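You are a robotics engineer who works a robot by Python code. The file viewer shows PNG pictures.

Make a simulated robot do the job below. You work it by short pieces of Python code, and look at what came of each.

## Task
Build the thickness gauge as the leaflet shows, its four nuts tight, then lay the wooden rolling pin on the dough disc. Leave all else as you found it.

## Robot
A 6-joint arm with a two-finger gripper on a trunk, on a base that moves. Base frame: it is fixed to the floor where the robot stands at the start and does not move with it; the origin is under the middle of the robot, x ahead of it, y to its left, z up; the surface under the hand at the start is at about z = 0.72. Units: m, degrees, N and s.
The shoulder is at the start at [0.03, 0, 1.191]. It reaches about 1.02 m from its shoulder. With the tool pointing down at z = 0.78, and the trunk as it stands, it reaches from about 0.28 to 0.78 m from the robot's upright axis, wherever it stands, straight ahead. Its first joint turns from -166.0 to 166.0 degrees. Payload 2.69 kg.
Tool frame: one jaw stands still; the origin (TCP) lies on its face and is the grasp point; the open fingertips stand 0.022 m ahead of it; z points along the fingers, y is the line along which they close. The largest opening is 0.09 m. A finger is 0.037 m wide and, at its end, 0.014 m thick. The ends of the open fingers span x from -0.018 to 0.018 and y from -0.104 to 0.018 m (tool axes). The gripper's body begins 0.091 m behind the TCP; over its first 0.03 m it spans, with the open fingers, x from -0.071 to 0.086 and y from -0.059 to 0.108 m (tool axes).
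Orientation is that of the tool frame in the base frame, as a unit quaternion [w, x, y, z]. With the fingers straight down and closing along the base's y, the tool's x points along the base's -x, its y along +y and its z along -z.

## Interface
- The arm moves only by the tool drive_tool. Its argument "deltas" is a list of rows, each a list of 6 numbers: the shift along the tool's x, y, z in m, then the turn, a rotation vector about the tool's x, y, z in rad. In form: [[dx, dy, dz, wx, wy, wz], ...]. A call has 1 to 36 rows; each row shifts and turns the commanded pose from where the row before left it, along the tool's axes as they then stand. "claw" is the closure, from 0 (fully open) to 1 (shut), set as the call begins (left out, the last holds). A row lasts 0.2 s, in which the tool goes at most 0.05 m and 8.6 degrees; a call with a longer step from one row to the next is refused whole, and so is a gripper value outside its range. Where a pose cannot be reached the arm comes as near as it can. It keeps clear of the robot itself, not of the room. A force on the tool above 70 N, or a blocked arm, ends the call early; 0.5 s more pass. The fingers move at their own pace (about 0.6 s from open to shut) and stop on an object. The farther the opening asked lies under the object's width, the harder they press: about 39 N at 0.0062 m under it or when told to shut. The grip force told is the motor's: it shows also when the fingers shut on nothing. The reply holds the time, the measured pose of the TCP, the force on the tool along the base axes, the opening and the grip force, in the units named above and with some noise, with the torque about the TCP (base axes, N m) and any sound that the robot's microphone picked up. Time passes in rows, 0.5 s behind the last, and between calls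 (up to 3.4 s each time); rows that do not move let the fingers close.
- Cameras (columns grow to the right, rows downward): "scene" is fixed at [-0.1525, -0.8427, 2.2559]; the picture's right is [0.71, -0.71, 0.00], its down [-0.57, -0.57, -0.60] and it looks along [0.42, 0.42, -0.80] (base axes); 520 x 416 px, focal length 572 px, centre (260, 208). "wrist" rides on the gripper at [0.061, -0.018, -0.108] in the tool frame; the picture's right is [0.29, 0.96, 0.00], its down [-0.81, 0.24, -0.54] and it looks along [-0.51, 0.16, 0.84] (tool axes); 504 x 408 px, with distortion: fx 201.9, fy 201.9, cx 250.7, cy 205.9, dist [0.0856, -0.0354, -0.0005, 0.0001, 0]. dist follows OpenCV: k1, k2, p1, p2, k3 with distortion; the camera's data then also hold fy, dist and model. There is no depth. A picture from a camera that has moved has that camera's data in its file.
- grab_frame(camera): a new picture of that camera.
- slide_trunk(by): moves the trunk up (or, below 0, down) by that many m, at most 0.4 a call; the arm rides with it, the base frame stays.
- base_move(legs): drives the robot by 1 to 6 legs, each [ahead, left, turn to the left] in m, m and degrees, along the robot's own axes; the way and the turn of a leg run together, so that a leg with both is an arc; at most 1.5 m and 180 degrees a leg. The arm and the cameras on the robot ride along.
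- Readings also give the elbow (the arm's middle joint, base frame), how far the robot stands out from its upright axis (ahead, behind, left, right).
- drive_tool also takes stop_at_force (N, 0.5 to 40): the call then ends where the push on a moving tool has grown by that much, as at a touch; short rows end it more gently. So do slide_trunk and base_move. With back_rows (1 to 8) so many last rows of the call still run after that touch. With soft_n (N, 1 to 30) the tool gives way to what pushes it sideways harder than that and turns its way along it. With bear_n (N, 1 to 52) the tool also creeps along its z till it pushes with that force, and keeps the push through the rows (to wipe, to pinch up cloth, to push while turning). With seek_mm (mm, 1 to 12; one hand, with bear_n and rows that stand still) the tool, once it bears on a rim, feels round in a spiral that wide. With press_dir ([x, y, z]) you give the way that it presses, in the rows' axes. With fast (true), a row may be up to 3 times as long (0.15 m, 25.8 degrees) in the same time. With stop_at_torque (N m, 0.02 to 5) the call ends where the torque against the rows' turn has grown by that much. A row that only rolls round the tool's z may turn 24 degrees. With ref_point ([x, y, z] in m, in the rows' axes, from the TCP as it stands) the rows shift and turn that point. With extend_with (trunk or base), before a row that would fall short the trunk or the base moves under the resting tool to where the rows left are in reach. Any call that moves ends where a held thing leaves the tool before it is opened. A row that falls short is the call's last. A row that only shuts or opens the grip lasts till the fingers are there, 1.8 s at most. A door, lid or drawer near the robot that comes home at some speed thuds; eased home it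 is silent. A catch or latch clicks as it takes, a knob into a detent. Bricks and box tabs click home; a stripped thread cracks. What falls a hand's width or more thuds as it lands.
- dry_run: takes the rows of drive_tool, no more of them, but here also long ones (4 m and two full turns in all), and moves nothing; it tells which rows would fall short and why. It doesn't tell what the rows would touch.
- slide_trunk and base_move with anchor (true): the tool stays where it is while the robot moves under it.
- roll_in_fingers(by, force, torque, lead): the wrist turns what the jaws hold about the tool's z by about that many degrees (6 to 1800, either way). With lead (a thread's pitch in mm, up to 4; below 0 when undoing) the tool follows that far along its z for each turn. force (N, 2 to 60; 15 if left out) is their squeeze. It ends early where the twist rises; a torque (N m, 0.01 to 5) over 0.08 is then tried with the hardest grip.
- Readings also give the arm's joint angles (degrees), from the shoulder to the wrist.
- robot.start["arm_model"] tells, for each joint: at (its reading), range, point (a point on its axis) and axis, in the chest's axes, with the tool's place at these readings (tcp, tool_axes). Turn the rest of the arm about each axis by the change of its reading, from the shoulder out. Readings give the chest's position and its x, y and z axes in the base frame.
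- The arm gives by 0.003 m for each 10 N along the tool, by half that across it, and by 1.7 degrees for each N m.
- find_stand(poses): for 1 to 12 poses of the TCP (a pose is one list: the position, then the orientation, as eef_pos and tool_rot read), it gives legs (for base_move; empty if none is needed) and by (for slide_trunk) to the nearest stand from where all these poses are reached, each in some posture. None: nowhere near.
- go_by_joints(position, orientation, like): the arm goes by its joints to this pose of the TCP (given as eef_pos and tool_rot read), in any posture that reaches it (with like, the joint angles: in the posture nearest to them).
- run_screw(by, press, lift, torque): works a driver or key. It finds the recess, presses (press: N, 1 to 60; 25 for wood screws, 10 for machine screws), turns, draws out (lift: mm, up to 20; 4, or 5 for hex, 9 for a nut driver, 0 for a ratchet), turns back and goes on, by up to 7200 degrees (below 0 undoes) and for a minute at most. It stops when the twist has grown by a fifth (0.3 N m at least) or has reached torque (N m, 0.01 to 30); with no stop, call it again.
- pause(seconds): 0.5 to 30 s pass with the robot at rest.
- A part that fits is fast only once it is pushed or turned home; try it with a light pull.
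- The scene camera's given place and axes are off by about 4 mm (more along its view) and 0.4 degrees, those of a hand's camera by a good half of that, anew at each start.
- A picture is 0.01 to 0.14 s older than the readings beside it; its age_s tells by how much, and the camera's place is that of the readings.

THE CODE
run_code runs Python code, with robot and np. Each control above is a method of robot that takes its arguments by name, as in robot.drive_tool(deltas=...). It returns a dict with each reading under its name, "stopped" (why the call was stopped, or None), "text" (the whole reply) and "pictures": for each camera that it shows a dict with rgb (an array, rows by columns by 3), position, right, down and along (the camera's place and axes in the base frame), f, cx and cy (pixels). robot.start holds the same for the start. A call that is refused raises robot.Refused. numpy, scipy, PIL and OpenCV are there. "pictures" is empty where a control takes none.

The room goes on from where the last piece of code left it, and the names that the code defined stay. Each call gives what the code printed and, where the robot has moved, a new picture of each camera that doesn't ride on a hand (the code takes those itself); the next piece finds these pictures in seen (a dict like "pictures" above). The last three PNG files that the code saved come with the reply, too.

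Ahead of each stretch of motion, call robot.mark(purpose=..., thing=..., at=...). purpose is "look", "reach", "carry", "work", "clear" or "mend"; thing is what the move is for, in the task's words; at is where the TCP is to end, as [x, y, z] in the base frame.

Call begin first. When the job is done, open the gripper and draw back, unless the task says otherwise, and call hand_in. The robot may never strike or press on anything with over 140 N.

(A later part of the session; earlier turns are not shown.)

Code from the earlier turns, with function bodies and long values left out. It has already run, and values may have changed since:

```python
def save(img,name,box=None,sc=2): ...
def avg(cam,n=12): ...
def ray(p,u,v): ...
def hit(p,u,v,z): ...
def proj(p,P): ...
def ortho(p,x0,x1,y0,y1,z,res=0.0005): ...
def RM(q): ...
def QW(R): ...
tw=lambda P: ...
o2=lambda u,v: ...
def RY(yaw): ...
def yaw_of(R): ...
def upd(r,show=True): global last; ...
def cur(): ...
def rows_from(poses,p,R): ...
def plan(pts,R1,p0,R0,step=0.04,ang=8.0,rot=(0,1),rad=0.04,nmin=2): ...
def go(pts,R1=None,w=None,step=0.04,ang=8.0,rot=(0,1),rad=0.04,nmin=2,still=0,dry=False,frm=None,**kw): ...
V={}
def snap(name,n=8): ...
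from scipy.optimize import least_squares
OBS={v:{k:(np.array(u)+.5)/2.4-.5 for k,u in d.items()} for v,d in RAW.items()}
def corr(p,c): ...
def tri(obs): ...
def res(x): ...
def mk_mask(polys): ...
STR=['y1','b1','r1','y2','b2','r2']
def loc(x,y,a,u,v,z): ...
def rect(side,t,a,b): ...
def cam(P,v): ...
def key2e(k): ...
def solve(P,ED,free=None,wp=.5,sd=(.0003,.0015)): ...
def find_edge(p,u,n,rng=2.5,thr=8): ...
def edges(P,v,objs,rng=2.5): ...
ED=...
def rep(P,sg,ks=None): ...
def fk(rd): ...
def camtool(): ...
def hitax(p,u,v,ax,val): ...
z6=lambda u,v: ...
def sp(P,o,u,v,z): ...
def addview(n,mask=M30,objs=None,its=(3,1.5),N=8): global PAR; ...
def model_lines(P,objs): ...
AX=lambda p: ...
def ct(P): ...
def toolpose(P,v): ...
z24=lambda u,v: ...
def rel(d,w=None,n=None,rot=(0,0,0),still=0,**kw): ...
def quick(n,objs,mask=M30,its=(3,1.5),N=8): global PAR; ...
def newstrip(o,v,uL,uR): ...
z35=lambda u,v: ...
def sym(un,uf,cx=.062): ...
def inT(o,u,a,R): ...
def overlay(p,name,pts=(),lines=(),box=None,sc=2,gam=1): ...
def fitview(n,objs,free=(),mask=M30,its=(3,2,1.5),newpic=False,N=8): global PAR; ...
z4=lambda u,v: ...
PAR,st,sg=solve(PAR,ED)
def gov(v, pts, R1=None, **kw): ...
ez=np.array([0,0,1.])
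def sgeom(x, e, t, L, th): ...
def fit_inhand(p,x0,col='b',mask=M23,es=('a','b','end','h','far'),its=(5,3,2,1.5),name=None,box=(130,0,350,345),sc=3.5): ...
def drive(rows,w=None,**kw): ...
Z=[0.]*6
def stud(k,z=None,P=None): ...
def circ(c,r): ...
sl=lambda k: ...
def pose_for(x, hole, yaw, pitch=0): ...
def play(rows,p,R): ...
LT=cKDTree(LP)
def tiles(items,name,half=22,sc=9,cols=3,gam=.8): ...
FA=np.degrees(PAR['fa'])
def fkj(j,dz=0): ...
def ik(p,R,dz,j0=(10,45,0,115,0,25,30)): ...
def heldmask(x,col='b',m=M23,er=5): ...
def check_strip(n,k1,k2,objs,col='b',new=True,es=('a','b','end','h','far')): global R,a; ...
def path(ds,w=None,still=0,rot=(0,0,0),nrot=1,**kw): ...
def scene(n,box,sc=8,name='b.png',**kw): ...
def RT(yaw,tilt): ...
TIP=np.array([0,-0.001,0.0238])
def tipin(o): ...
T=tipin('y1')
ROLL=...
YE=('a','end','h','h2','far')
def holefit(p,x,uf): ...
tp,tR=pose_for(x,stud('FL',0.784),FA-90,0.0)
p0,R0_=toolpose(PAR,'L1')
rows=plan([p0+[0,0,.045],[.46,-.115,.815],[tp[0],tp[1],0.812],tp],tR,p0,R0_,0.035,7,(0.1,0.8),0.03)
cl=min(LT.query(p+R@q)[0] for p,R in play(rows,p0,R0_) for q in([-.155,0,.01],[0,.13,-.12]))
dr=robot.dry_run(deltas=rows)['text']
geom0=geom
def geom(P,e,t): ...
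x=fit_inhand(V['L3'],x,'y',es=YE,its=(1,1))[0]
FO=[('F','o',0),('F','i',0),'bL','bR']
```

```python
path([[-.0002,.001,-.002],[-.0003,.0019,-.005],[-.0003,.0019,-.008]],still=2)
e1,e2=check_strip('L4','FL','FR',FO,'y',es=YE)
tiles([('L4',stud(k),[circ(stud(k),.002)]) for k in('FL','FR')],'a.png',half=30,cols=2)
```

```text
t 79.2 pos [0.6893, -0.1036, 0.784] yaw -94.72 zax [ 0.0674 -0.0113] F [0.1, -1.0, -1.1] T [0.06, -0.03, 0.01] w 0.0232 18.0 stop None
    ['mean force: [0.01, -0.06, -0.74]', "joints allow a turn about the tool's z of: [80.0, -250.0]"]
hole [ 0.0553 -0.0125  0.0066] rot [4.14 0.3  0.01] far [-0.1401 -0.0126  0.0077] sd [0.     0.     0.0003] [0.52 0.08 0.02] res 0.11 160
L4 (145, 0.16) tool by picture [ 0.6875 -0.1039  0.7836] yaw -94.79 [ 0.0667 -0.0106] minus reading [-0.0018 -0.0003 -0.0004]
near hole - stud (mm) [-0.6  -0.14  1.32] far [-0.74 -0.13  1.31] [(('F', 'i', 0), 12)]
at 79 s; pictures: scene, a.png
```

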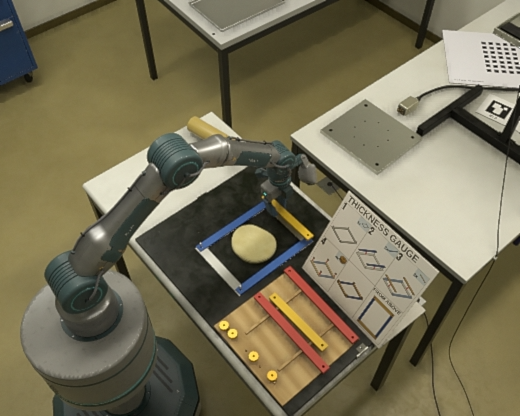

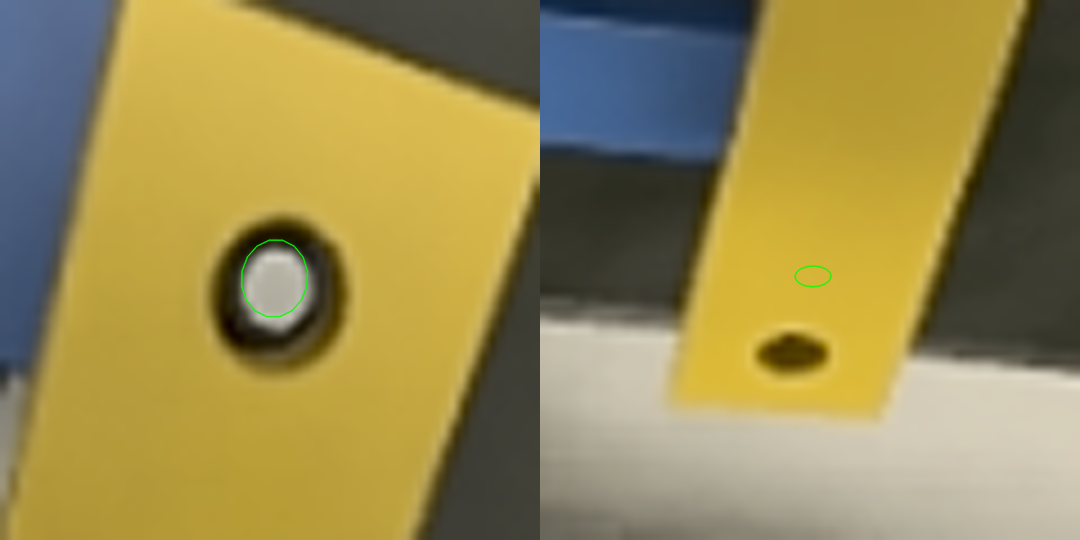

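```python
path([[.0003,-.0002,-.0015],[.0003,-.0002,-.004],[.0003,-.0002,-.007],[.0003,-.0002,-.011]],still=2,stop_at_force=5)
e1,e2=check_strip('L5','FL','FR',FO,'y',es=('a','end','far'))
tiles([('L5',stud(k),[]) for k in('FL','FR')],'a.png',half=30,cols=2)
```

```text
t 80.6 pos [0.6887, -0.1028, 0.7734] yaw -94.72 zax [ 0.0674 -0.0113] F [0.2, 0.4, -0.3] T [0.02, 0.0, 0.02] w 0.0232 18.1 stop None
    ['mean force: [0.41, 0.16, -1.2]', "joints allow a turn about the tool's z of: [80.0, -250.0]"]
hole [ 0.0552 -0.0129  0.005 ] rot [ 1.64  0.41 -0.03] far [-0.1402 -0.0128  0.0064] sd [0.0001 0.0005 0.0027] [1.22 0.76 0.14] res 0.11 124
L5 (146, 0.16) tool by picture [ 0.6874 -0.1035  0.7721] yaw -94.80 [ 0.0661 -0.0107] minus reading [-0.0013 -0.0007 -0.0013]
near hole - stud (mm) [ -0.68   0.23 -10.1 ] far [ -0.86   0.24 -10.1 ] [(('F', 'i', 0), 8)]
at 81 s; pictures: scene, a.png
```

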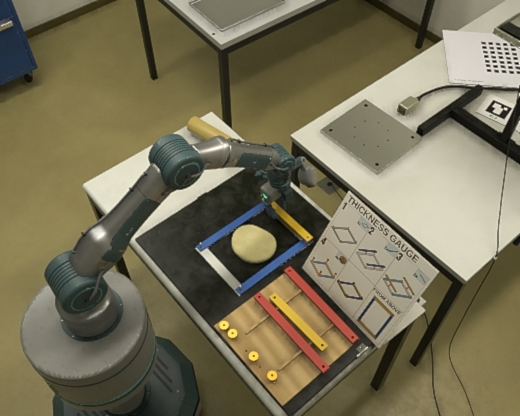

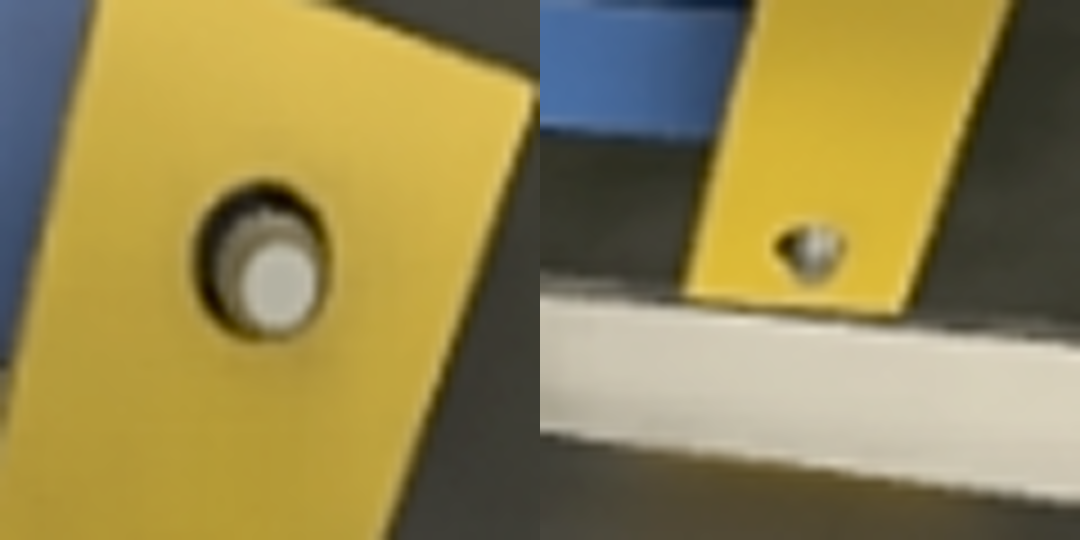

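```python
cS=cam(PAR,'S3');cL=cam(PAR,'L0')
for o,un,uf in[('y3',(980,346),(686,850)),('r4',(961,200),(691,957))]:
    z=PAR['z_'+o[0]];A=hit(cL,*z24(*un),z);B=hit(cS,185+uf[0]/5-.4,175+uf[1]/5-.4,z);d=(A-B)/np.linalg.norm(A-B);h=PAR['sb' if o[0]=='y' else'sa']
    PAR[o+'x'],PAR[o+'y']=(A-d*h)[:2];PAR[o+'a']=np.arctan2(d[1],d[0])
fitview('L0',['y1','r3','y3','r4'],['y3','r4'])
path([[.0002,0,-.004],[.0003,0,-.0075],[.0003,0,-.0102]],stop_at_force=5)
p0,R0_=cur()
robot.mark(purpose='clear',thing='first yellow strip',at=[float(v) for v in p0+[0.0015,0,0.001]])
path([[0.0005,0,0.0002],[0.0015,0,0.001]],w=0.030)
overlay(snap('L6'),'a.png',sc=2,gam=.7)
MT=np.array([0,-0.0385,0.0188])
gR=RT(np.degrees(PAR['y3a'])-180,4)
gp=sp(PAR,'y3',0.043,0.005,PAR['z_y']+.008)-gR@MT;print(gp)
pts=[p0+[0.0015,0,0.05],[.50,-.17,.82],gp+[0,0.004,0.025],gp]
dr=go(pts,gR,step=0.04,rad=0.05,dry=True)['text'];assert'every row'in dr
robot.mark(purpose='reach',thing='second yellow strip',at=[float(gp[0]),float(gp[1]),0.78])
go(pts,gR,step=0.04,rad=0.05,still=2)
a,R=fitview('M0',['y3','r4','r3'],['y3','r4'],newpic=True);tipin('y3');tipin('r3');tipin('r4');print('round tip above top',(a+R@MT)[2]-PAR['z_y'])
overlay(cam(PAR,'M0'),'c.png',lines=model_lines(PAR,['y3','r3','r4']),sc=2.4,gam=.7)
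```

```text
L0 (512, 0.12) tool by picture [ 0.3355 -0.3605  0.7921] yaw -94.59 [ 0.0729 -0.007 ] minus reading [ 0.0006 -0.0002  0.0002]
y3x=435.87(0.08) y3y=-411.69(0.08) y3a=86.27(0.05) r4x=397.82(0.09) r4y=-417.32(0.07) r4a=84.54(0.04)
t 81.9 pos [0.6888, -0.1043, 0.7656] yaw -94.72 zax [ 0.066  -0.0126] F [0.6, 0.4, -0.1] T [-0.07, 0.01, -0.04] w 0.0232 17.3 stop stopped in row 3: the force on the tool changed by as much as was asked; the commanded pose now lies on the row's line, as far along as the tool got
    ["joints allow a turn about the tool's z of: [80.0, -250.0]", "stopped in row 3: the force on the tool changed by as much as was asked; the commanded pose now lies on the row's line, as far along as the tool got"]
t 83.2 pos [0.6912, -0.1024, 0.767] yaw -94.88 zax [ 0.066  -0.0127] F [-0.2, 0.4, 0.4] T [-0.02, -0.05, -0.02] w 0.0298 0.0 stop None
    ["joints allow a turn about the tool's z of: [80.0, -250.0]"]
[ 0.4707 -0.3709  0.7886]
13 every row is in reach
t 86.5 pos [0.4702, -0.3717, 0.7864] yaw -93.64 zax [ 0.0721 -0.0009] F [1.1, -0.8, 0.4] T [0.02, 0.02, -0.01] w 0.0298 0.0 stop None
    ['mean force: [-0.01, -0.22, -0.39]', "joints allow a turn about the tool's z of: [120.0, -220.0]"]
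M0 (392, 0.12) tool by picture [ 0.4698 -0.372   0.7862] yaw -93.61 [ 0.0693 -0.0004] minus reading [-0.0004 -0.0003 -0.0002]
y3x=435.78(0.09) y3y=-411.83(0.09) y3a=86.30(0.04) r4x=397.71(0.13) r4y=-417.42(0.31) r4a=84.46(0.05)
y3 tip (along, across +X, above top) mm [42.  32.   3.2] back [42.  50.6  4.5]
r3 tip (along, across +X, above top) mm [ 41.3 -55.8  -0. ] back [ 42.3 -37.1   1.3]
r4 tip (along, across +X, above top) mm [52.3 68.  -0. ] back [52.9 86.6  1.3]
round tip above top 0.0056199814544931614
at 86 s; pictures: scene, a.png, c.png
```

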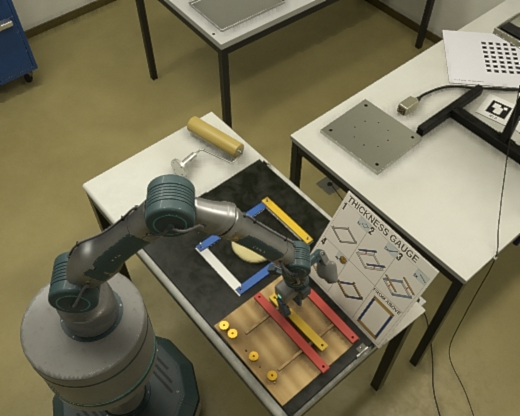

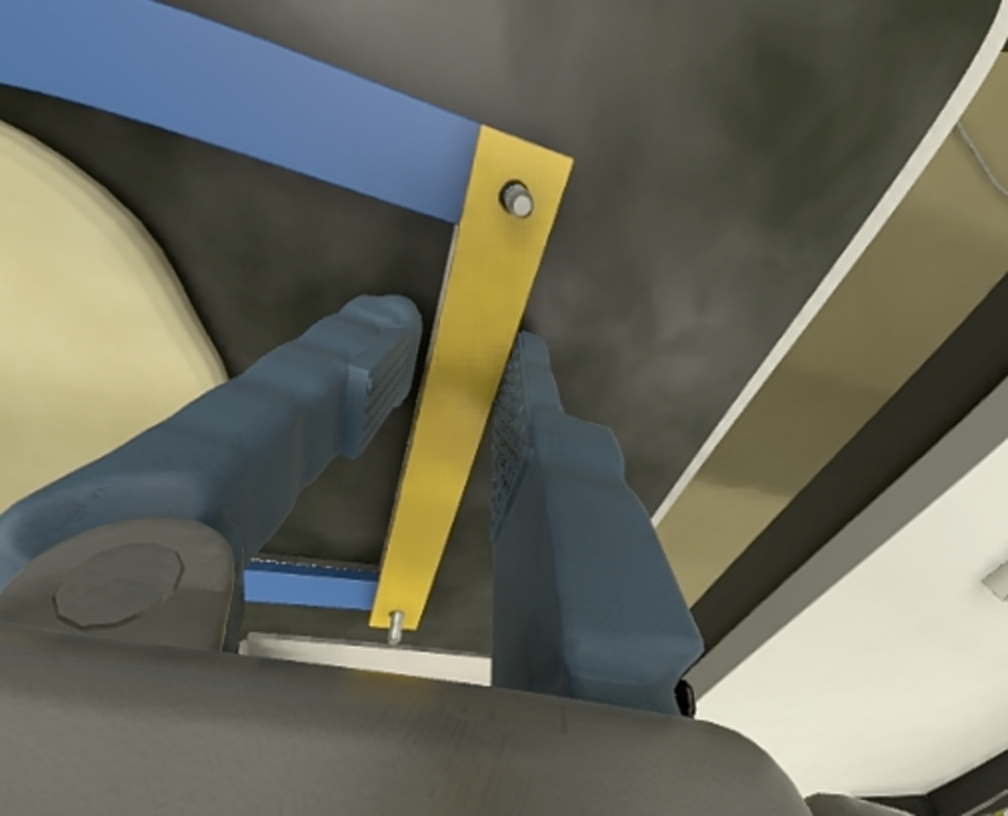

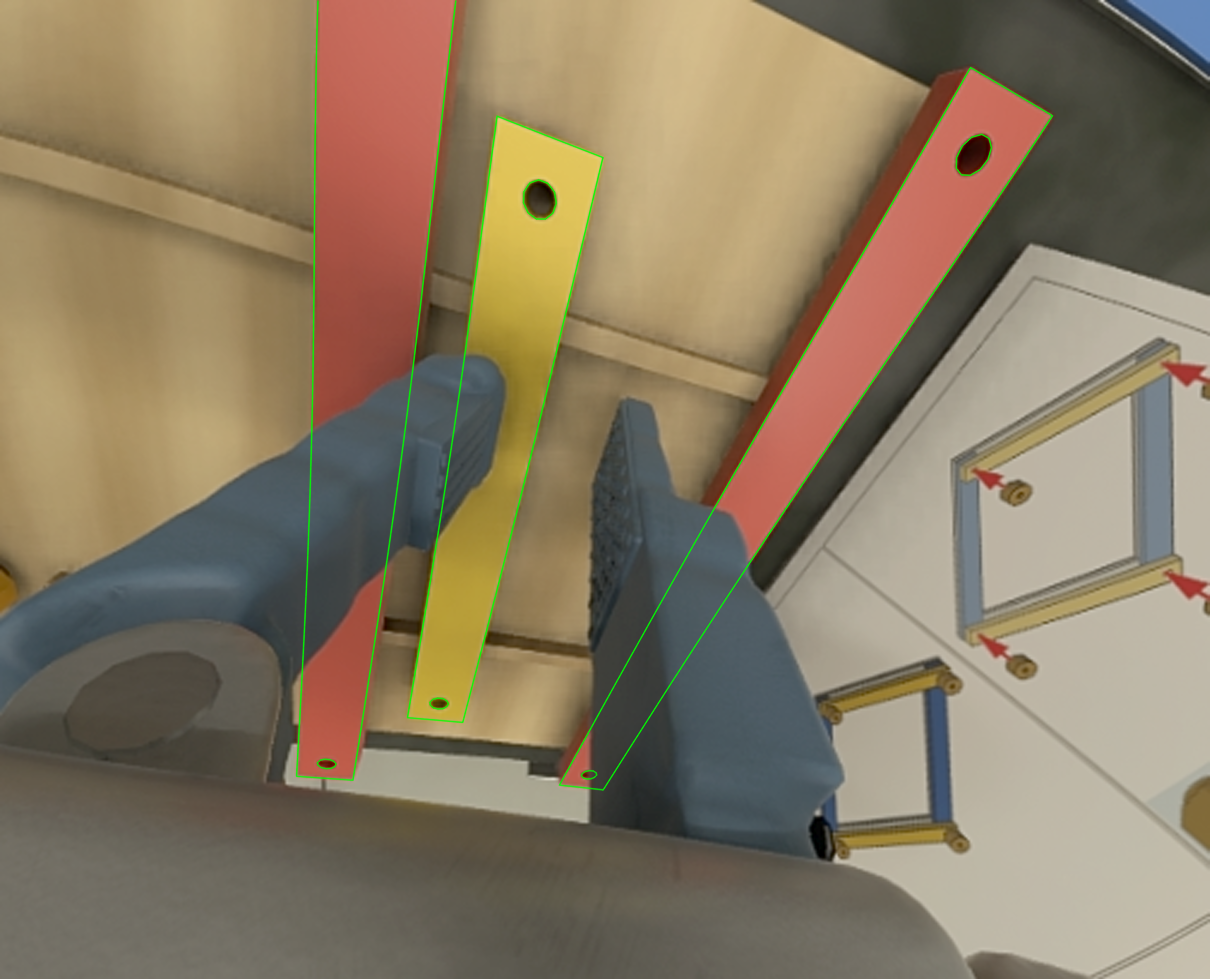

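```python
ey=R[:,1]*[1,1,0];ey/=np.linalg.norm(ey)
robot.mark(purpose='work',thing='second yellow strip',at=[float(v) for v in cur()[0]+.014*ey-.0068*ez])
path([-.003*ez,-.0055*ez,-.0068*ez,-.007*ez+.001*ey,-.007*ez+.005*ey,-.007*ez+.010*ey,-.007*ez+.014*ey,-.004*ez+.0145*ey,-.0025*ez+.010*ey,-.0025*ez+.002*ey,-.0025*ez-.003*ey],still=2)
PAR['y5x'],PAR['y5y'],PAR['y5a']=PAR['y3x']+.014*ey[0],PAR['y3y']+.014*ey[1],PAR['y3a']
a,R=fitview('M1',['r4','r3'],newpic=True)
overlay(cam(PAR,'M1'),'c.png',lines=model_lines(PAR,['y5','r3','r4']),sc=2.4,gam=.7)
```

```text
t 89.1 pos [0.4664, -0.372, 0.7837] yaw -93.64 zax [0.0735 0.0005] F [0.2, -0.5, -0.5] T [0.02, -0.02, 0.0] w 0.0298 0.1 stop None
    ['mean force: [-0.14, 0.11, -0.26]', "joints allow a turn about the tool's z of: [120.0, -220.0]"]
M1 (228, 0.12) tool by picture [ 0.4669 -0.3715  0.7833] yaw -93.62 [ 0.0706 -0.0012] minus reading [ 0.0005  0.0005 -0.0004]
at 89 s; pictures: scene, c.png
```

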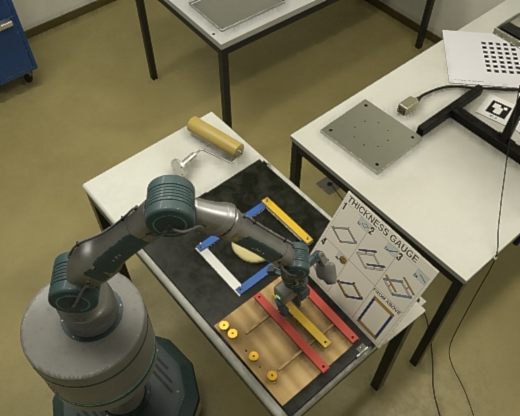

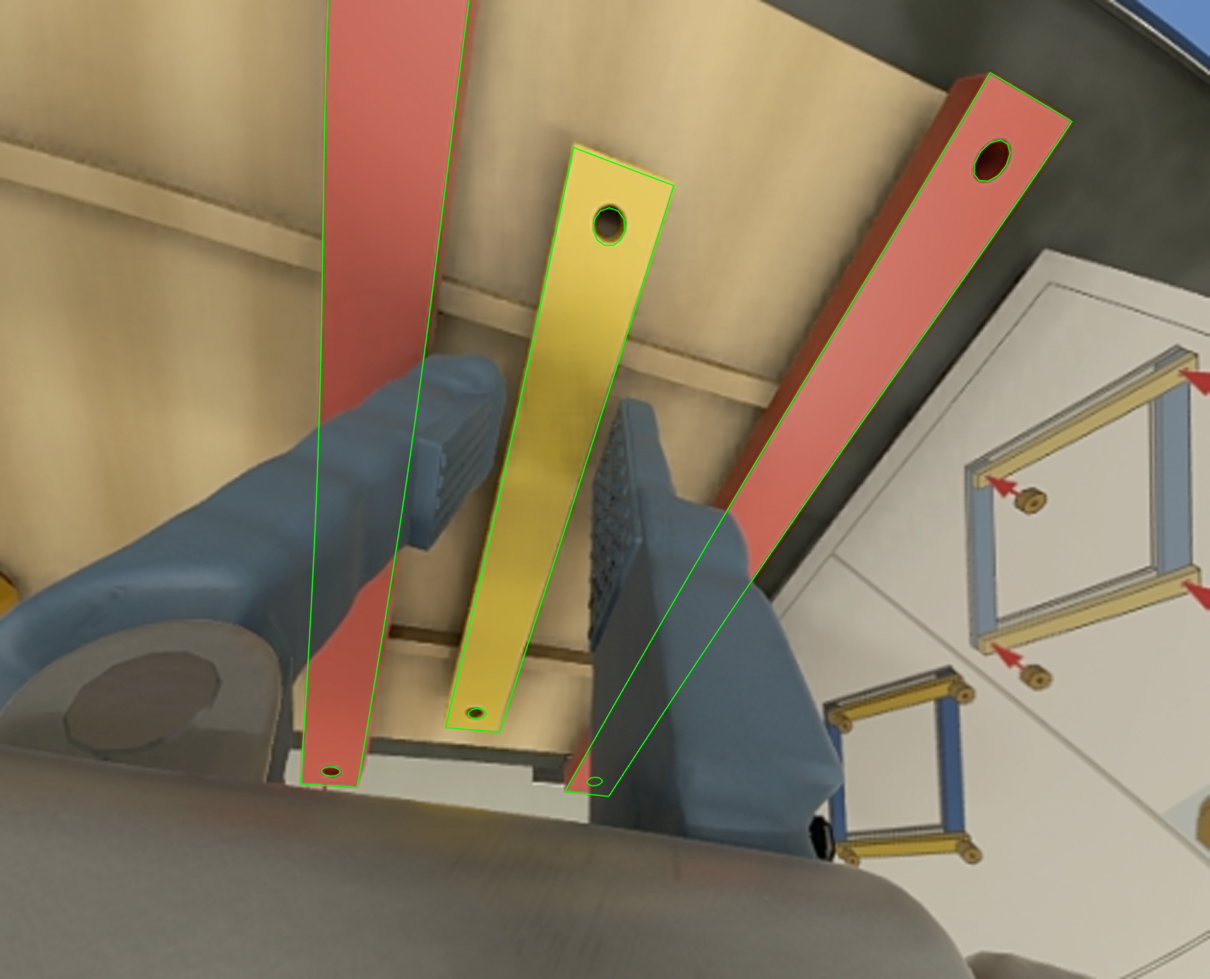

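```python
a,R=fitview('M1',['r4','r3','y5'],['y5']);T=tipin('y5');inT('r4',.05,a,R)
dz=-.0142-T[2];dy=.0148-T[1]
path([dz*f*ez+dy*min(1,2*f)*ey for f in(.2,.5,.8,1)],still=1,stop_at_force=5)
a,R=fitview('M2',['r3','y5'],newpic=True);T=tipin('y5')
if T[2]<-.0132:
    drive([[0,-.001,0,0,0,0],Z],w=0.0205)
    snap('M3')
overlay(cam(PAR,'M2'),'a.png',lines=model_lines(PAR,['y5','r3','r4']),sc=2,gam=.7)
x,_=fit_inhand(V['M3'],[.056,-.0125,.008,ROLL,0,0],'y',es=YE,name='b.png',sc=3)
```

```text
M1 (335, 0.13) tool by picture [ 0.4669 -0.3715  0.7833] yaw -93.62 [ 0.0705 -0.0011] minus reading [ 0.0005  0.0005 -0.0004]
y5x=449.18(0.06) y5y=-412.00(0.05) y5a=85.96(0.03)
y5 tip (along, across +X, above top) mm [41.7 15.5  0.3] back [41.9 34.2  1.6]
r4 [array([ 0.0001, -0.0776,  0.0154]), array([-0.0007, -0.054 ,  0.017 ])]
t 90.4 pos [0.4658, -0.3713, 0.7685] yaw -93.64 zax [0.0707 0.0006] F [0.6, -0.1, -0.2] T [0.0, -0.03, 0.02] w 0.0298 0.1 stop None
    ["joints allow a turn about the tool's z of: [120.0, -220.0]"]
M2 (302, 0.12) tool by picture [ 0.4661 -0.3712  0.7687] yaw -93.60 [ 0.0713 -0.0013] minus reading [0.0003 0.0001 0.0002]
y5 tip (along, across +X, above top) mm [ 42.   14.7 -14.3] back [ 42.1  33.3 -12.9]
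t 91.3 pos [0.4648, -0.3714, 0.7687] yaw -93.63 zax [0.0722 0.0019] F [1.3, 0.2, 1.4] T [0.04, -0.05, 0.01] w 0.0232 15.5 stop None
    ["joints allow a turn about the tool's z of: [120.0, -220.0]"]
hole [ 0.0554 -0.0127  0.0091] rot [ 4.59 -0.3  -0.24] far [-0.14   -0.0119  0.0081] sd [0.     0.     0.0003] [0.51 0.08 0.02] res 0.15 162
at 91 s; pictures: scene, a.png, b.png
```

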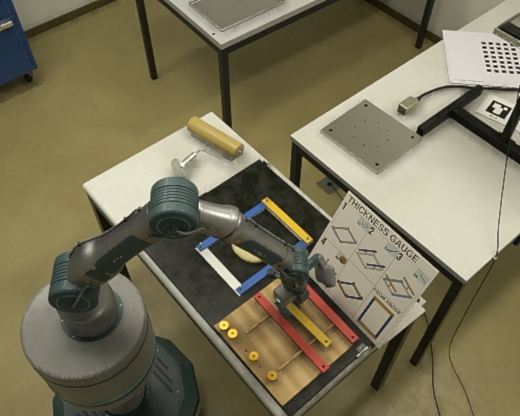

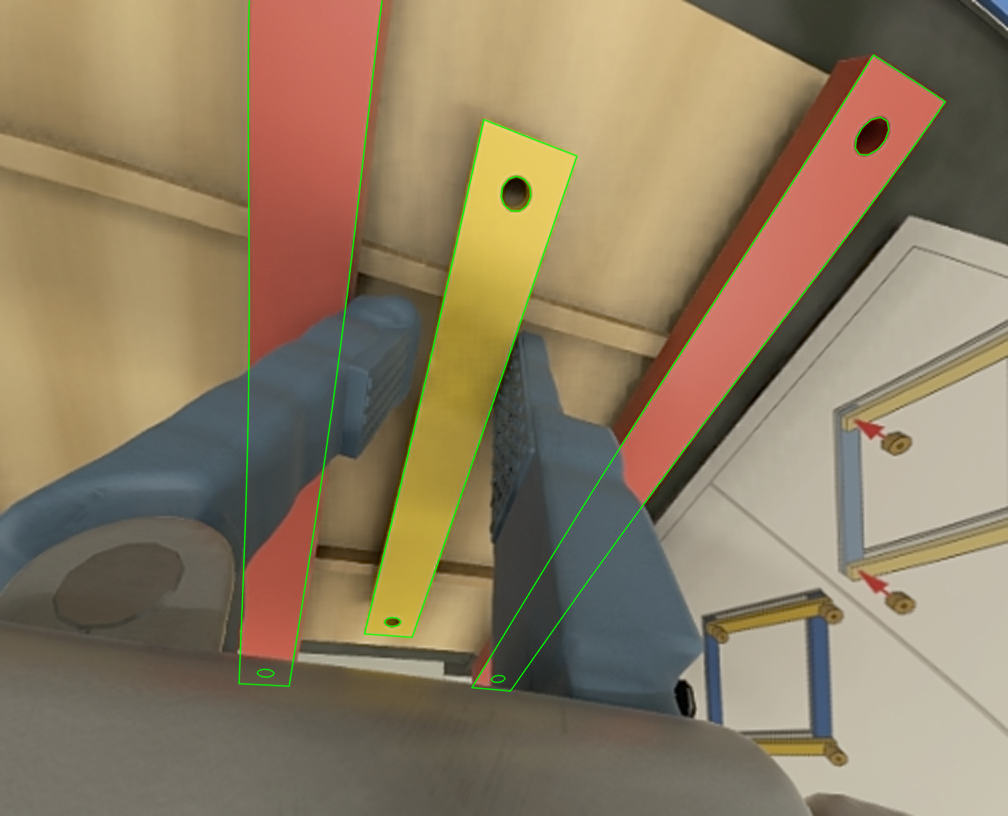

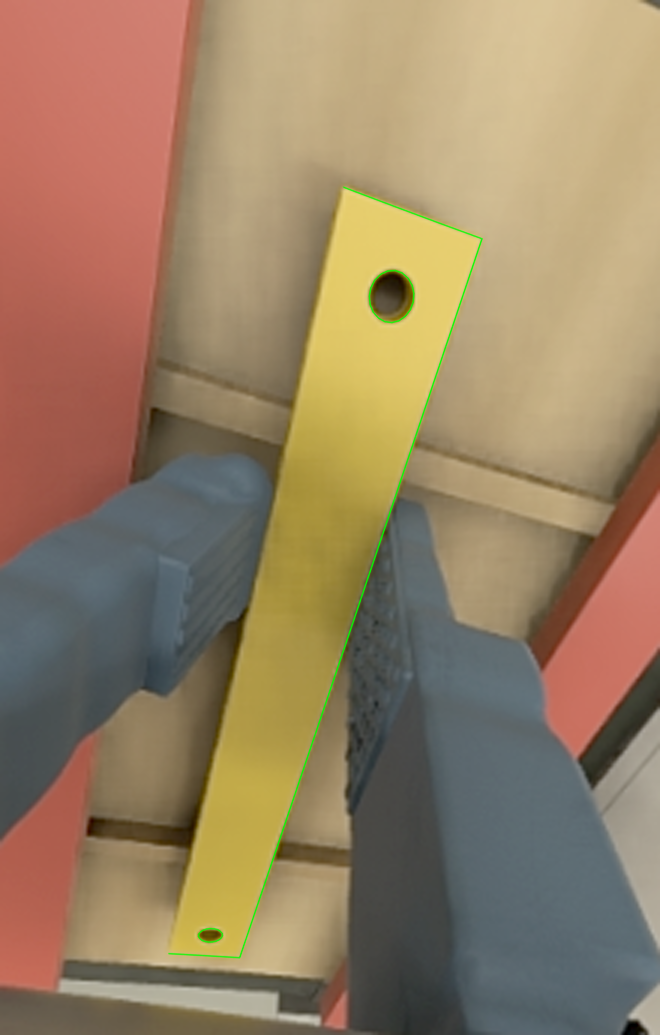

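```python
x[3]=ROLL;x[5]=0
tp,tR=pose_for(x,stud('NL',0.784),FA-90,0.0)
robot.mark(purpose='carry',thing='second yellow strip',at=[float(tp[0]),float(tp[1]),0.763])
pts=[cur()[0]+[0,0,.045],[tp[0],tp[1],0.812],tp]
assert'every row'in go(pts,tR,step=.03,rad=.03,dry=True)['text']
go(pts,tR,step=.03,rad=.03,still=2)
x=fit_inhand(snap('M4'),x,'y',es=YE,its=(2,1,1))[0];x[3]=ROLL
NO=[('F','o',1),('F','i',1),'bL','bR']
e1,e2=check_strip('M4','NL','NR',NO,'y',es=YE,new=False)
overlay(cam(PAR,'M4'),'a.png',lines=model_lines(PAR,NO)+sl('NL')+sl('NR'),sc=2.4,gam=.7)
```

```text
13 every row is in reach
t 94.8 pos [0.4176, -0.0793, 0.7928] yaw -94.87 zax [ 0.0705 -0.0058] F [0.6, -0.4, -1.0] T [0.04, -0.03, -0.01] w 0.0232 14.8 stop None
    ['mean force: [-0.01, -0.16, -0.61]', "joints allow a turn about the tool's z of: [90.0, -250.0]"]
hole [ 0.0554 -0.0127  0.0085] rot [ 4.17 -0.16 -0.25] far [-0.14   -0.0119  0.008 ] sd [0.     0.     0.0003] [0.53 0.08 0.02] res 0.12 161
hole [ 0.0554 -0.0127  0.0085] rot [ 4.09 -0.15 -0.25] far [-0.14   -0.0119  0.008 ] sd [0.     0.     0.0003] [0.53 0.08 0.02] res 0.11 161
M4 (163, 0.15) tool by picture [ 0.4179 -0.0815  0.7918] yaw -94.76 [ 0.0705 -0.0069] minus reading [ 0.0003 -0.0022 -0.001 ]
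near hole - stud (mm) [-0.43 -0.05  7.81] far [ 0.43 -0.12  8.56] [(('F', 'o', 1), 34)]
at 95 s; pictures: scene, a.png
```

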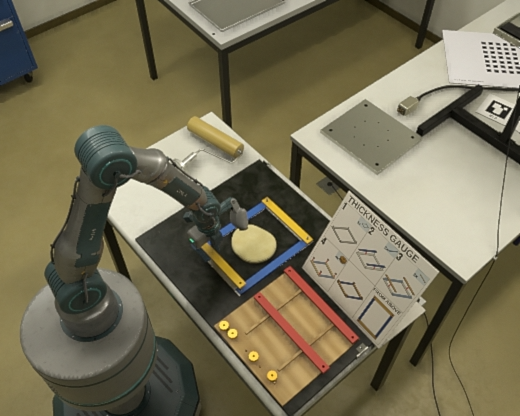

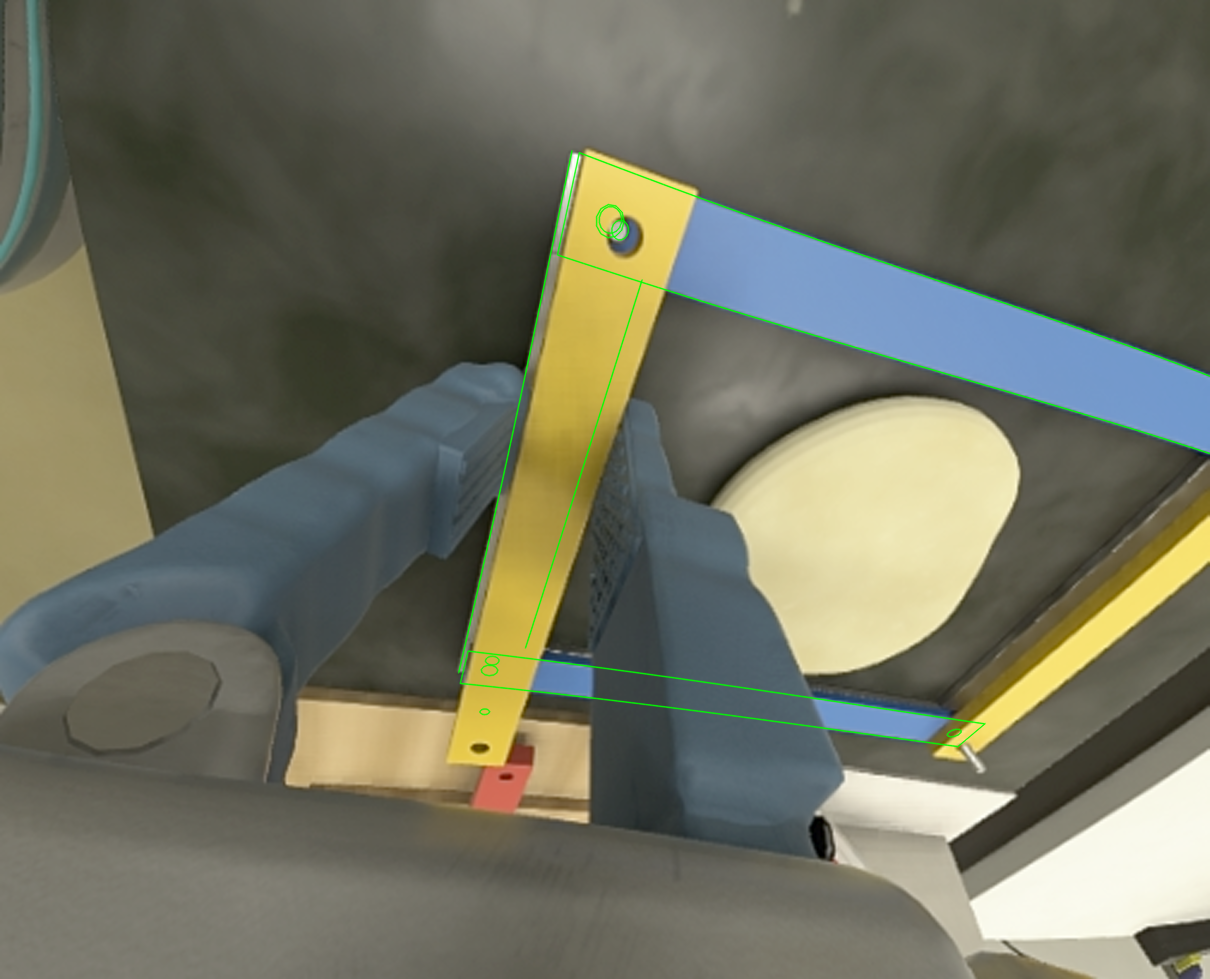

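```python
path([[0,0,-.003],[0,0,-.006]],still=1)
e1,e2=check_strip('M5','NL','NR',NO,'y',es=YE)
if max(np.linalg.norm(e1[:2]),np.linalg.norm(e2[:2]))<.0015:
    d=-(e1+e2)/2*.6
    path([[d[0],d[1],z] for z in(-.0015,-.004,-.007,-.012)],still=2,stop_at_force=5)
    e1,e2=check_strip('M6','NL','NR',NO,'y',es=('a','end','far'))
    tiles([(v,stud(k),[]) for v in('M5','M6') for k in('NL','NR')],'a.png',half=30,cols=2)
else:tiles([('M5',stud(k),[circ(stud(k),.002)]) for k in('NL','NR')],'a.png',half=30,cols=2)
```

```text
t 95.5 pos [0.4178, -0.0817, 0.7871] yaw -94.87 zax [ 0.0705 -0.0058] F [-0.5, -0.3, 0.1] T [0.02, -0.01, -0.03] w 0.0232 15.2 stop None
    ["joints allow a turn about the tool's z of: [90.0, -250.0]"]
hole [ 0.0554 -0.0127  0.0085] rot [ 4.08 -0.15 -0.25] far [-0.14   -0.0119  0.008 ] sd [0.     0.     0.0003] [0.56 0.09 0.02] res 0.10 158
M5 (171, 0.16) tool by picture [ 0.4184 -0.0823  0.7859] yaw -94.75 [ 0.0702 -0.006 ] minus reading [ 0.0006 -0.0006 -0.0012]
near hole - stud (mm) [-0.03 -0.94  1.95] far [ 0.85 -1.01  2.54] [(('F', 'o', 1), 37)]
t 96.9 pos [0.4183, -0.081, 0.775] yaw -94.87 zax [ 0.0705 -0.0058] F [-0.7, -0.4, -0.3] T [0.0, -0.02, 0.01] w 0.0232 15.0 stop None
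    ['mean force: [0.0, 0.44, -0.91]', "joints allow a turn about the tool's z of: [90.0, -250.0]"]
hole [ 0.0555 -0.0126  0.0089] rot [ 3.77 -0.28 -0.18] far [-0.1399 -0.012   0.0079] sd [0.0001 0.0004 0.0025] [0.66 0.7  0.14] res 0.11 127
M6 (180, 0.18) tool by picture [ 0.4181 -0.0821  0.7746] yaw -94.73 [ 0.0691 -0.0059] minus reading [-0.0002 -0.0011 -0.0004]
near hole - stud (mm) [-0.33 -0.72 -9.33] far [ 0.63 -0.8  -8.73] [(('F', 'o', 1), 37)]
at 97 s; pictures: scene, a.png
```

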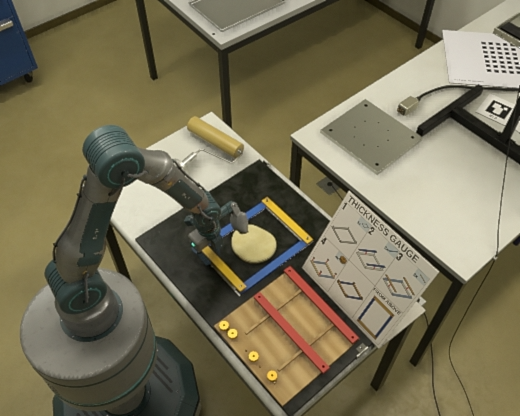

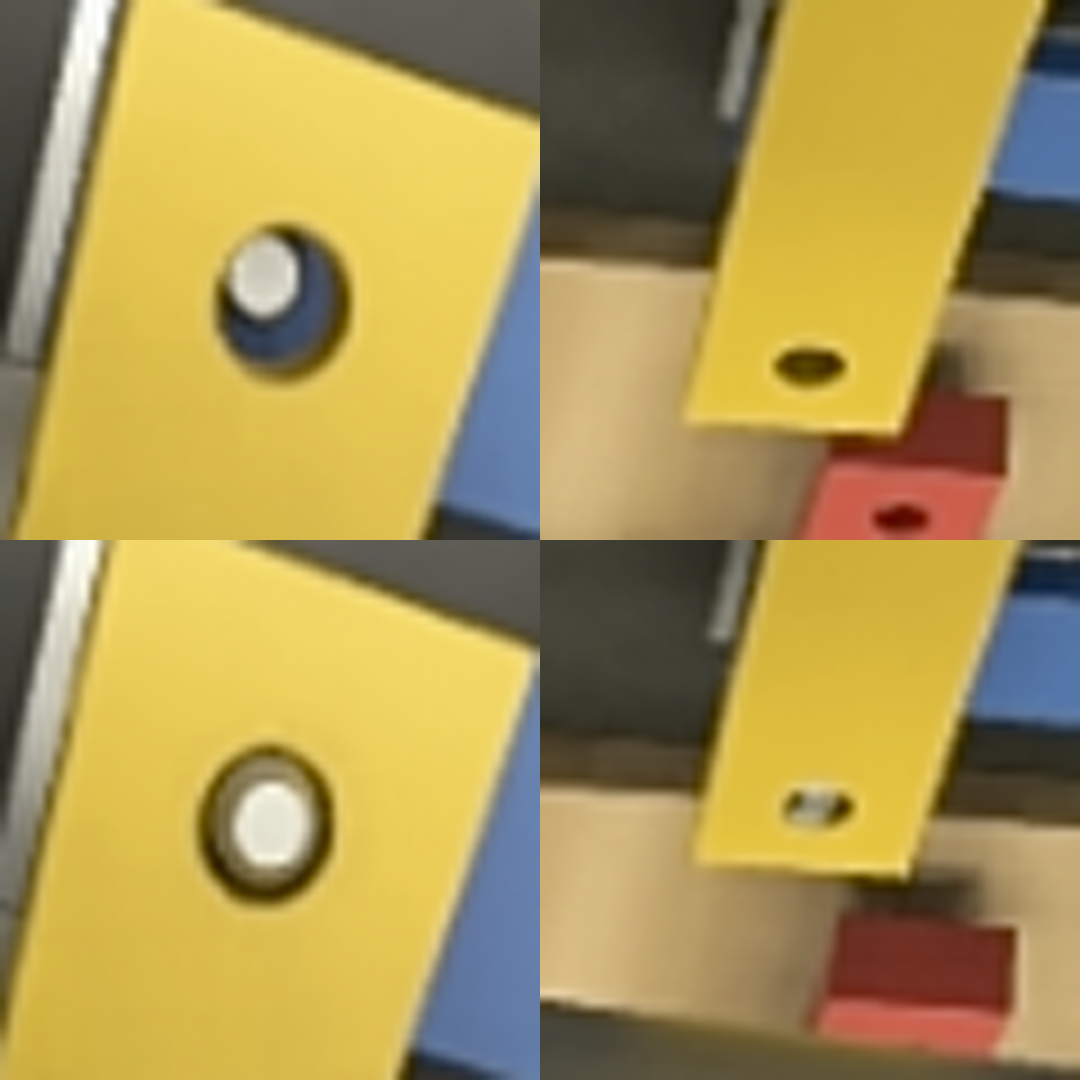

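```python
print('n1',tri([(cam(PAR,'K0'),z24(249,373)),(cam(PAR,'B'),z24(4,139)),(cam(PAR,'L0'),z24(408,-3))]))
print('n3',tri([(cam(PAR,'C'),z24(35,354)),(cam(PAR,'H3'),z24(3,553))]))
print('n4',tri([(cam(PAR,'C'),z24(87,505)),(cam(PAR,'K0'),z24(298,769)),(cam(PAR,'L0'),z24(389,646))]))
NP=dict(z=.757,zb=.7443,R=.0155,rh=.0035)
NUT={}
for n,v,u,c in[('n1','K0',(249,373),(262,421)),('n2','L0',(409,199),(426,263)),('n3','C',(35,354),(58,387)),('n4','L0',(389,646),(385,668))]:
    X=hit(cam(PAR,v),*z24(*u),NP['z']);Y=hit(cam(PAR,v),*z24(*c),NP['z'])-X;NUT[n]=np.array([X[0],X[1],np.arctan2(Y[1],Y[0])%(np.pi/5)]);print(n,NUT[n],np.linalg.norm(Y))
def ngeom(q,P,e,t):
    t=np.atleast_1d(t)
    if e[0]=='h':return np.stack([q[0]+P['rh']*np.cos(np.pi*t),q[1]+P['rh']*np.sin(np.pi*t),P['z']+0*t],1)
    an=q[2]+(e[1]+.5)*np.pi/5;return loc(q[0],q[1],an,P['R']*np.cos(np.pi/10),P['R']*np.sin(np.pi/10)*t,P['z' if e[0]=='t' else'zb'])
def nedges(q,P,c,rng,bottom=True,mask=None,hole=True):
    out=[];mask=c['mask'] if mask is None else mask
    for e in([('h',)] if hole else[])+[(k,i) for k in('tb' if bottom else't') for i in range(10)]:
        t=np.linspace(-1,1,16,endpoint=False) if e[0]=='h' else np.linspace(-.7,.7,5);X=ngeom(q,P,e,t);u=proj(c,X);rel=X-c['position']
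        ok=rel@c['along']>.5*np.linalg.norm(rel,axis=1);tg=proj(c,ngeom(q,P,e,t+.01))-u;n=np.stack([-tg[:,1],tg[:,0]],1);n/=np.linalg.norm(n,axis=1,keepdims=True)
        if e[0]!='h':
            an=q[2]+(e[1]+.5)*np.pi/5;vis=rel@[np.cos(an),np.sin(an),0]<0;sep=abs(((proj(c,ngeom(q,P,('b' if e[0]=='t' else't',e[1]),t))-u)*n).sum(1))
            ok&=(vis&(sep>3.5))|(~vis if e[0]=='t' else False)
        ui=np.round(u).astype(int);ok&=(ui[:,0]>=0)&(ui[:,0]<504)&(ui[:,1]>=0)&(ui[:,1]<408);ok[ok]&=mask[ui[ok,1],ui[ok,0]]>0
        if ok.any():
            U,k=find_edge(c,u[ok],n[ok],rng,10)
            if k.any():out.append((e,t[ok][k],U[k],n[ok][k]))
    return out
NV=dict(n1=['B','K0','K2','K4','L0','L1'],n2=['B','C','L0','L1'],n3=['C','H3'],n4=['C','K0','L0','L1']);CM={v:cam(PAR,v) for vs in NV.values() for v in vs}
for rng in(2.5,2,1.5,1.5):
    E={(n,v):nedges(NUT[n],NP,CM[v],rng) for n in NV for v in NV[n]}
    def f(y):
        P=dict(zip(NP,y[:4]));Q=dict(zip(NUT,y[4:].reshape(4,3)))
        return np.concatenate([((proj(CM[v],ngeom(Q[n],P,e,t))-U)*nn).sum(1)/.3 for(n,v),es in E.items() for e,t,U,nn in es])
    s=least_squares(f,np.r_[list(NP.values()),np.ravel(list(NUT.values()))],x_scale=[.001]*4+[.001,.001,.05]*4,loss='soft_l1');NP=dict(zip(NP,s.x[:4]));NUT=dict(zip(NUT,s.x[4:].reshape(4,3)))
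print(NP,np.median(abs(s.fun))*.45)
for n,q in NUT.items():print(n,q[:2],'flat normal',(np.degrees(q[2])+18)%36)
nl=lambda q,P=None:[ngeom(q,P or NP,e,np.linspace(-1,1,12 if e[0]=='h' else 2)) for e in[('h',)]+[(k,i) for k in'tb' for i in range(10)]]
tiles([(v,np.r_[NUT[n][:2],.752],nl(NUT[n])) for n,v in[('n1','K0'),('n1','B'),('n2','L1'),('n3','C'),('n4','C'),('n4','L0')]],'a.png',half=40,sc=6)
for u in[(37,271),(72,411)]:print('peg',hit(cam(PAR,'C'),*z24(*u),.7465))
```

```text
n1 [ 0.2785 -0.2747  0.7577]
n3 [ 0.2741 -0.398   0.758 ]
n4 [ 0.2708 -0.4718  0.7577]
n1 [ 0.2779 -0.2747  0.3846] 0.014223508435446067
n2 [ 0.2784 -0.3096  0.602 ] 0.013709427067644997
n3 [ 0.2729 -0.3984  0.0002] 0.013752776505681642
n4 [ 0.2706 -0.473   0.1972] 0.014268075488495862
{'z': np.float64(0.7583490724281565), 'zb': np.float64(0.7443018955904012), 'R': np.float64(0.013506376549295908), 'rh': np.float64(0.0032181075269458953)} 0.25047862558903505
n1 [ 0.2785 -0.2743] flat normal 13.417978664200533
n2 [ 0.2785 -0.3094] flat normal 13.59679223804229
n3 [ 0.2741 -0.3979] flat normal 35.882085955935594
n4 [ 0.2711 -0.4716] flat normal 25.937529267991994
peg [ 0.2745 -0.3684  0.7465]
peg [ 0.2689 -0.4285  0.7465]
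at 97 s; pictures: a.png
```

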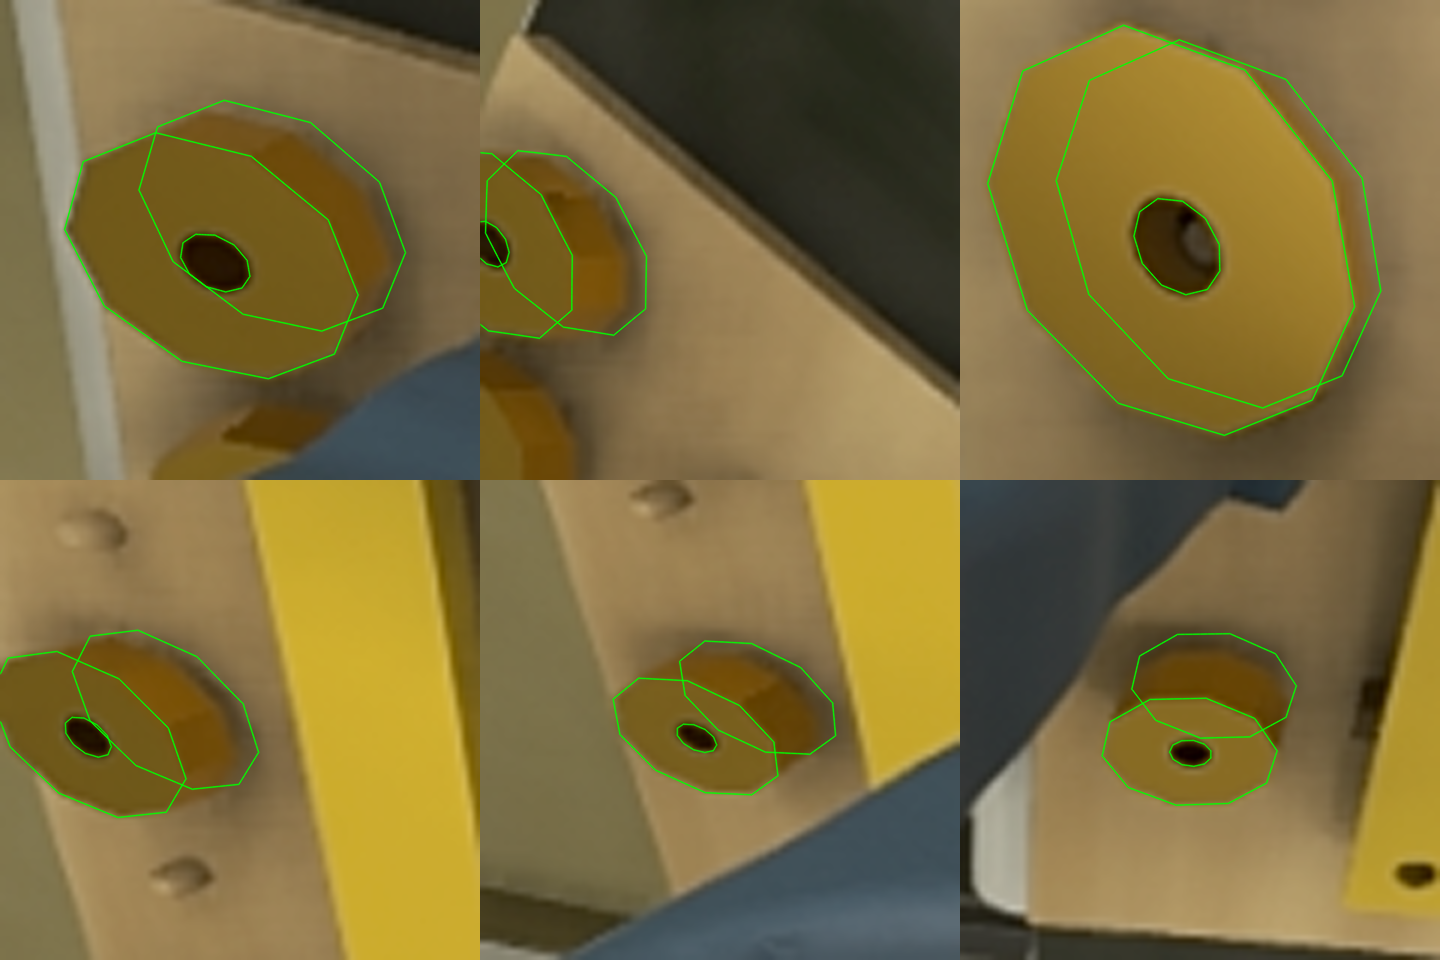

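```python
import time,copy
CT0=camtool()
def ct(P): return corr(CT0,np.array([P['c%d'%i] for i in range(6)]))
Cc=ct(PAR);TIPC=AX(Cc).T@(TIP-Cc['position']);PAR_OLD=dict(PAR)
def full_ba(P,views):
    E={v:[e for e in ED[v]] for v in views};used={e[0][0] for es in E.values() for e in es}|set(STR)
    ks=[k for k in P if(k[0]=='d' and k[1:].rsplit('_',1)[0] in views) or k in'fx fy fa fz ao bo ai bi sa sb zt zb z_b z_r z_y hw ex rh'.split() or k[0] in'cS' or(k[:2] in used and k[2:] in('x','y','a'))]
    def fix(Q):Q['bLz']=Q['bRz']=Q['fz']-Q['zb'];return Q
    def rv(Q,v):
        c=cam(Q,v);es=E[v];X=np.concatenate([geom(Q,e,t) for e,t,u,n in es]);o=[((proj(c,X)-np.concatenate([a[2] for a in es]))*np.concatenate([a[3] for a in es])).sum(1)/.3]
        return np.concatenate(o+[(proj(c,geom(Q,key2e(k),0))[0]-u)/.5 for k,u in OBS.get(v,{}).items()])
    def pr(Q):
        C=ct(Q);T=C['position']+AX(C)@TIPC
        return np.array([Q['c%d'%i]/(.002 if i<3 else .004) for i in range(6)]+[Q['S%d'%i]/(.006 if i<3 else .007) for i in range(6)]+[Q[k]/(.0006,.0012)[int(k[-1])>2] for k in ks if k[0]=='d']+[(Q[k]-P[k])/.02 for k in ks]+[T[1]/.0002,(T[2]-.022)/.0002])
    Q=dict(P)
    for it in range(4):
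        r0={v:rv(Q,v) for v in views};p0_=pr(Q);J=[]
        for k in ks:
            Q2=dict(Q);Q2[k]+=1e-6;fix(Q2);vs=[k[1:].rsplit('_',1)[0]] if k[0]=='d' else views
            J.append(np.concatenate([(pr(Q2)-p0_)]+[(rv(Q2,v)-r0[v]) if v in vs else 0*r0[v] for v in views])/1e-6)
        J=np.array(J).T;r=np.concatenate([p0_]+list(r0.values()));w=(1+r*r)**-.25;w[:len(p0_)]=1
        H=(J*w[:,None]).T@(J*w[:,None]);dx=-np.linalg.solve(H,(J*w[:,None]).T@(r*w))
        for k,d in zip(ks,dx):Q[k]+=d
        fix(Q)
    return Q,dict(zip(ks,np.sqrt(np.diag(np.linalg.inv(H)))))
ED['K5']=[e for e in ED['K5'] if e[0] not in(('F','i',2),('F','o',2))]
BAV='0 A B C D S H0 H3 I5 J1 J2 K0 K5 K6 L0 L3 M0 M4'.split()
t0=time.time();PN,sg=full_ba(PAR,BAV);print(time.time()-t0);rep(PN,sg,[k for k in sg if k[0]!='d'])
C=ct(PN);print(Cc['position'],C['position'],C['position']+AX(C)@TIPC)
for v in BAV:
    if v!='S':a_,R_=toolpose(PN,v);print(v,((a_-V[v]['tcp'])*1e3).round(1),round(yaw_of(R_)))
```

```text
3.3474624156951904
fx=539.21(0.28) fy=-134.19(0.33) fa=-4.86(0.06) fz=741.53(0.32) ao=150.13(0.17) bo=110.04(0.12) ai=122.11(0.14) bi=86.14(0.10) sa=136.12(0.18) sb=98.16(0.13) zt=768.12(0.42) zb=753.02(0.31) z_b=758.62(0.31) z_r=763.68(0.30) z_y=760.54(0.31) hw=11.90(0.01) ex=11.94(0.02) rh=3.82(0.01) y1x=317.97(0.29) y1y=-403.51(0.35) y1a=85.11(0.06) b1x=357.58(0.29) b1y=-407.14(0.36) b1a=85.08(0.06) r1x=398.00(0.29) r1y=-410.54(0.36) r1a=85.07(0.06) y2x=438.44(0.29) y2y=-414.10(0.37) y2a=85.10(0.07) b2x=480.91(0.31) b2y=-418.20(0.39) b2a=85.09(0.06) r2x=519.41(0.33) r2y=-420.87(0.41) r2a=85.08(0.07) c0=-0.78(0.18) S0=-0.60(2.91) c1=0.15(0.26) S1=3.03(3.26) c2=-4.26(0.22) S2=5.54(2.11) c3=4.93(0.42) S3=-0.56(1.80) c4=2.89(0.67) S4=4.29(1.63) c5=4.22(0.91) S5=-0.53(1.36) b3x=473.74(0.31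) b3y=-417.85(0.40) b3a=85.09(0.07) r3x=522.22(0.33) r3y=-421.12(0.41) r3a=83.34(0.07) b4x=472.16(0.31) b4y=-417.87(0.41) b4a=85.70(0.07) bLx=542.36(4.41) bLy=-36.28(0.64) bLa=-4.66(0.07) bRx=532.51(0.91) bRy=-232.50(0.73) bRa=-4.55(0.12) y3x=436.53(0.29) y3y=-413.27(0.37) y3a=86.20(0.07) r4x=398.31(0.30) r4y=-418.94(0.37) r4a=84.40(0.07)
[ 0.0631 -0.0208 -0.1098] [ 0.0624 -0.0194 -0.1115] [-0.0007  0.0001  0.022 ]
0 [-0.7  0.  -0.3] 0
A [0.  0.5 1. ] -30
B [-0.5  1.1  0.9] -65
C [ 0.2 -0.6 -0.9] -95
D [ 1.4 -0.5 -0.4] -95
H0 [-0.5 -0.4 -0.4] -95
H3 [ 1.9 -1.2 -0.3] -95
I5 [ 0.   0.8 -0.7] -94
J1 [-1.  1.  0.] -92
J2 [-0.5 -0.3  0. ] -5
K0 [ 0.3  0.  -0.1] -95
K5 [ 0.5 -0.4 -0.3] -5
K6 [-0.2  0.7  0.8] -4
L0 [-0.1 -0.1  0.2] -95
L3 [-0.3  0.8 -0.3] -95
M0 [-0.5 -0.5 -0.1] -94
M4 [ 0.6 -1.7 -0.8] -95
at 97 s; pictures: none, as the robot has not moved
```

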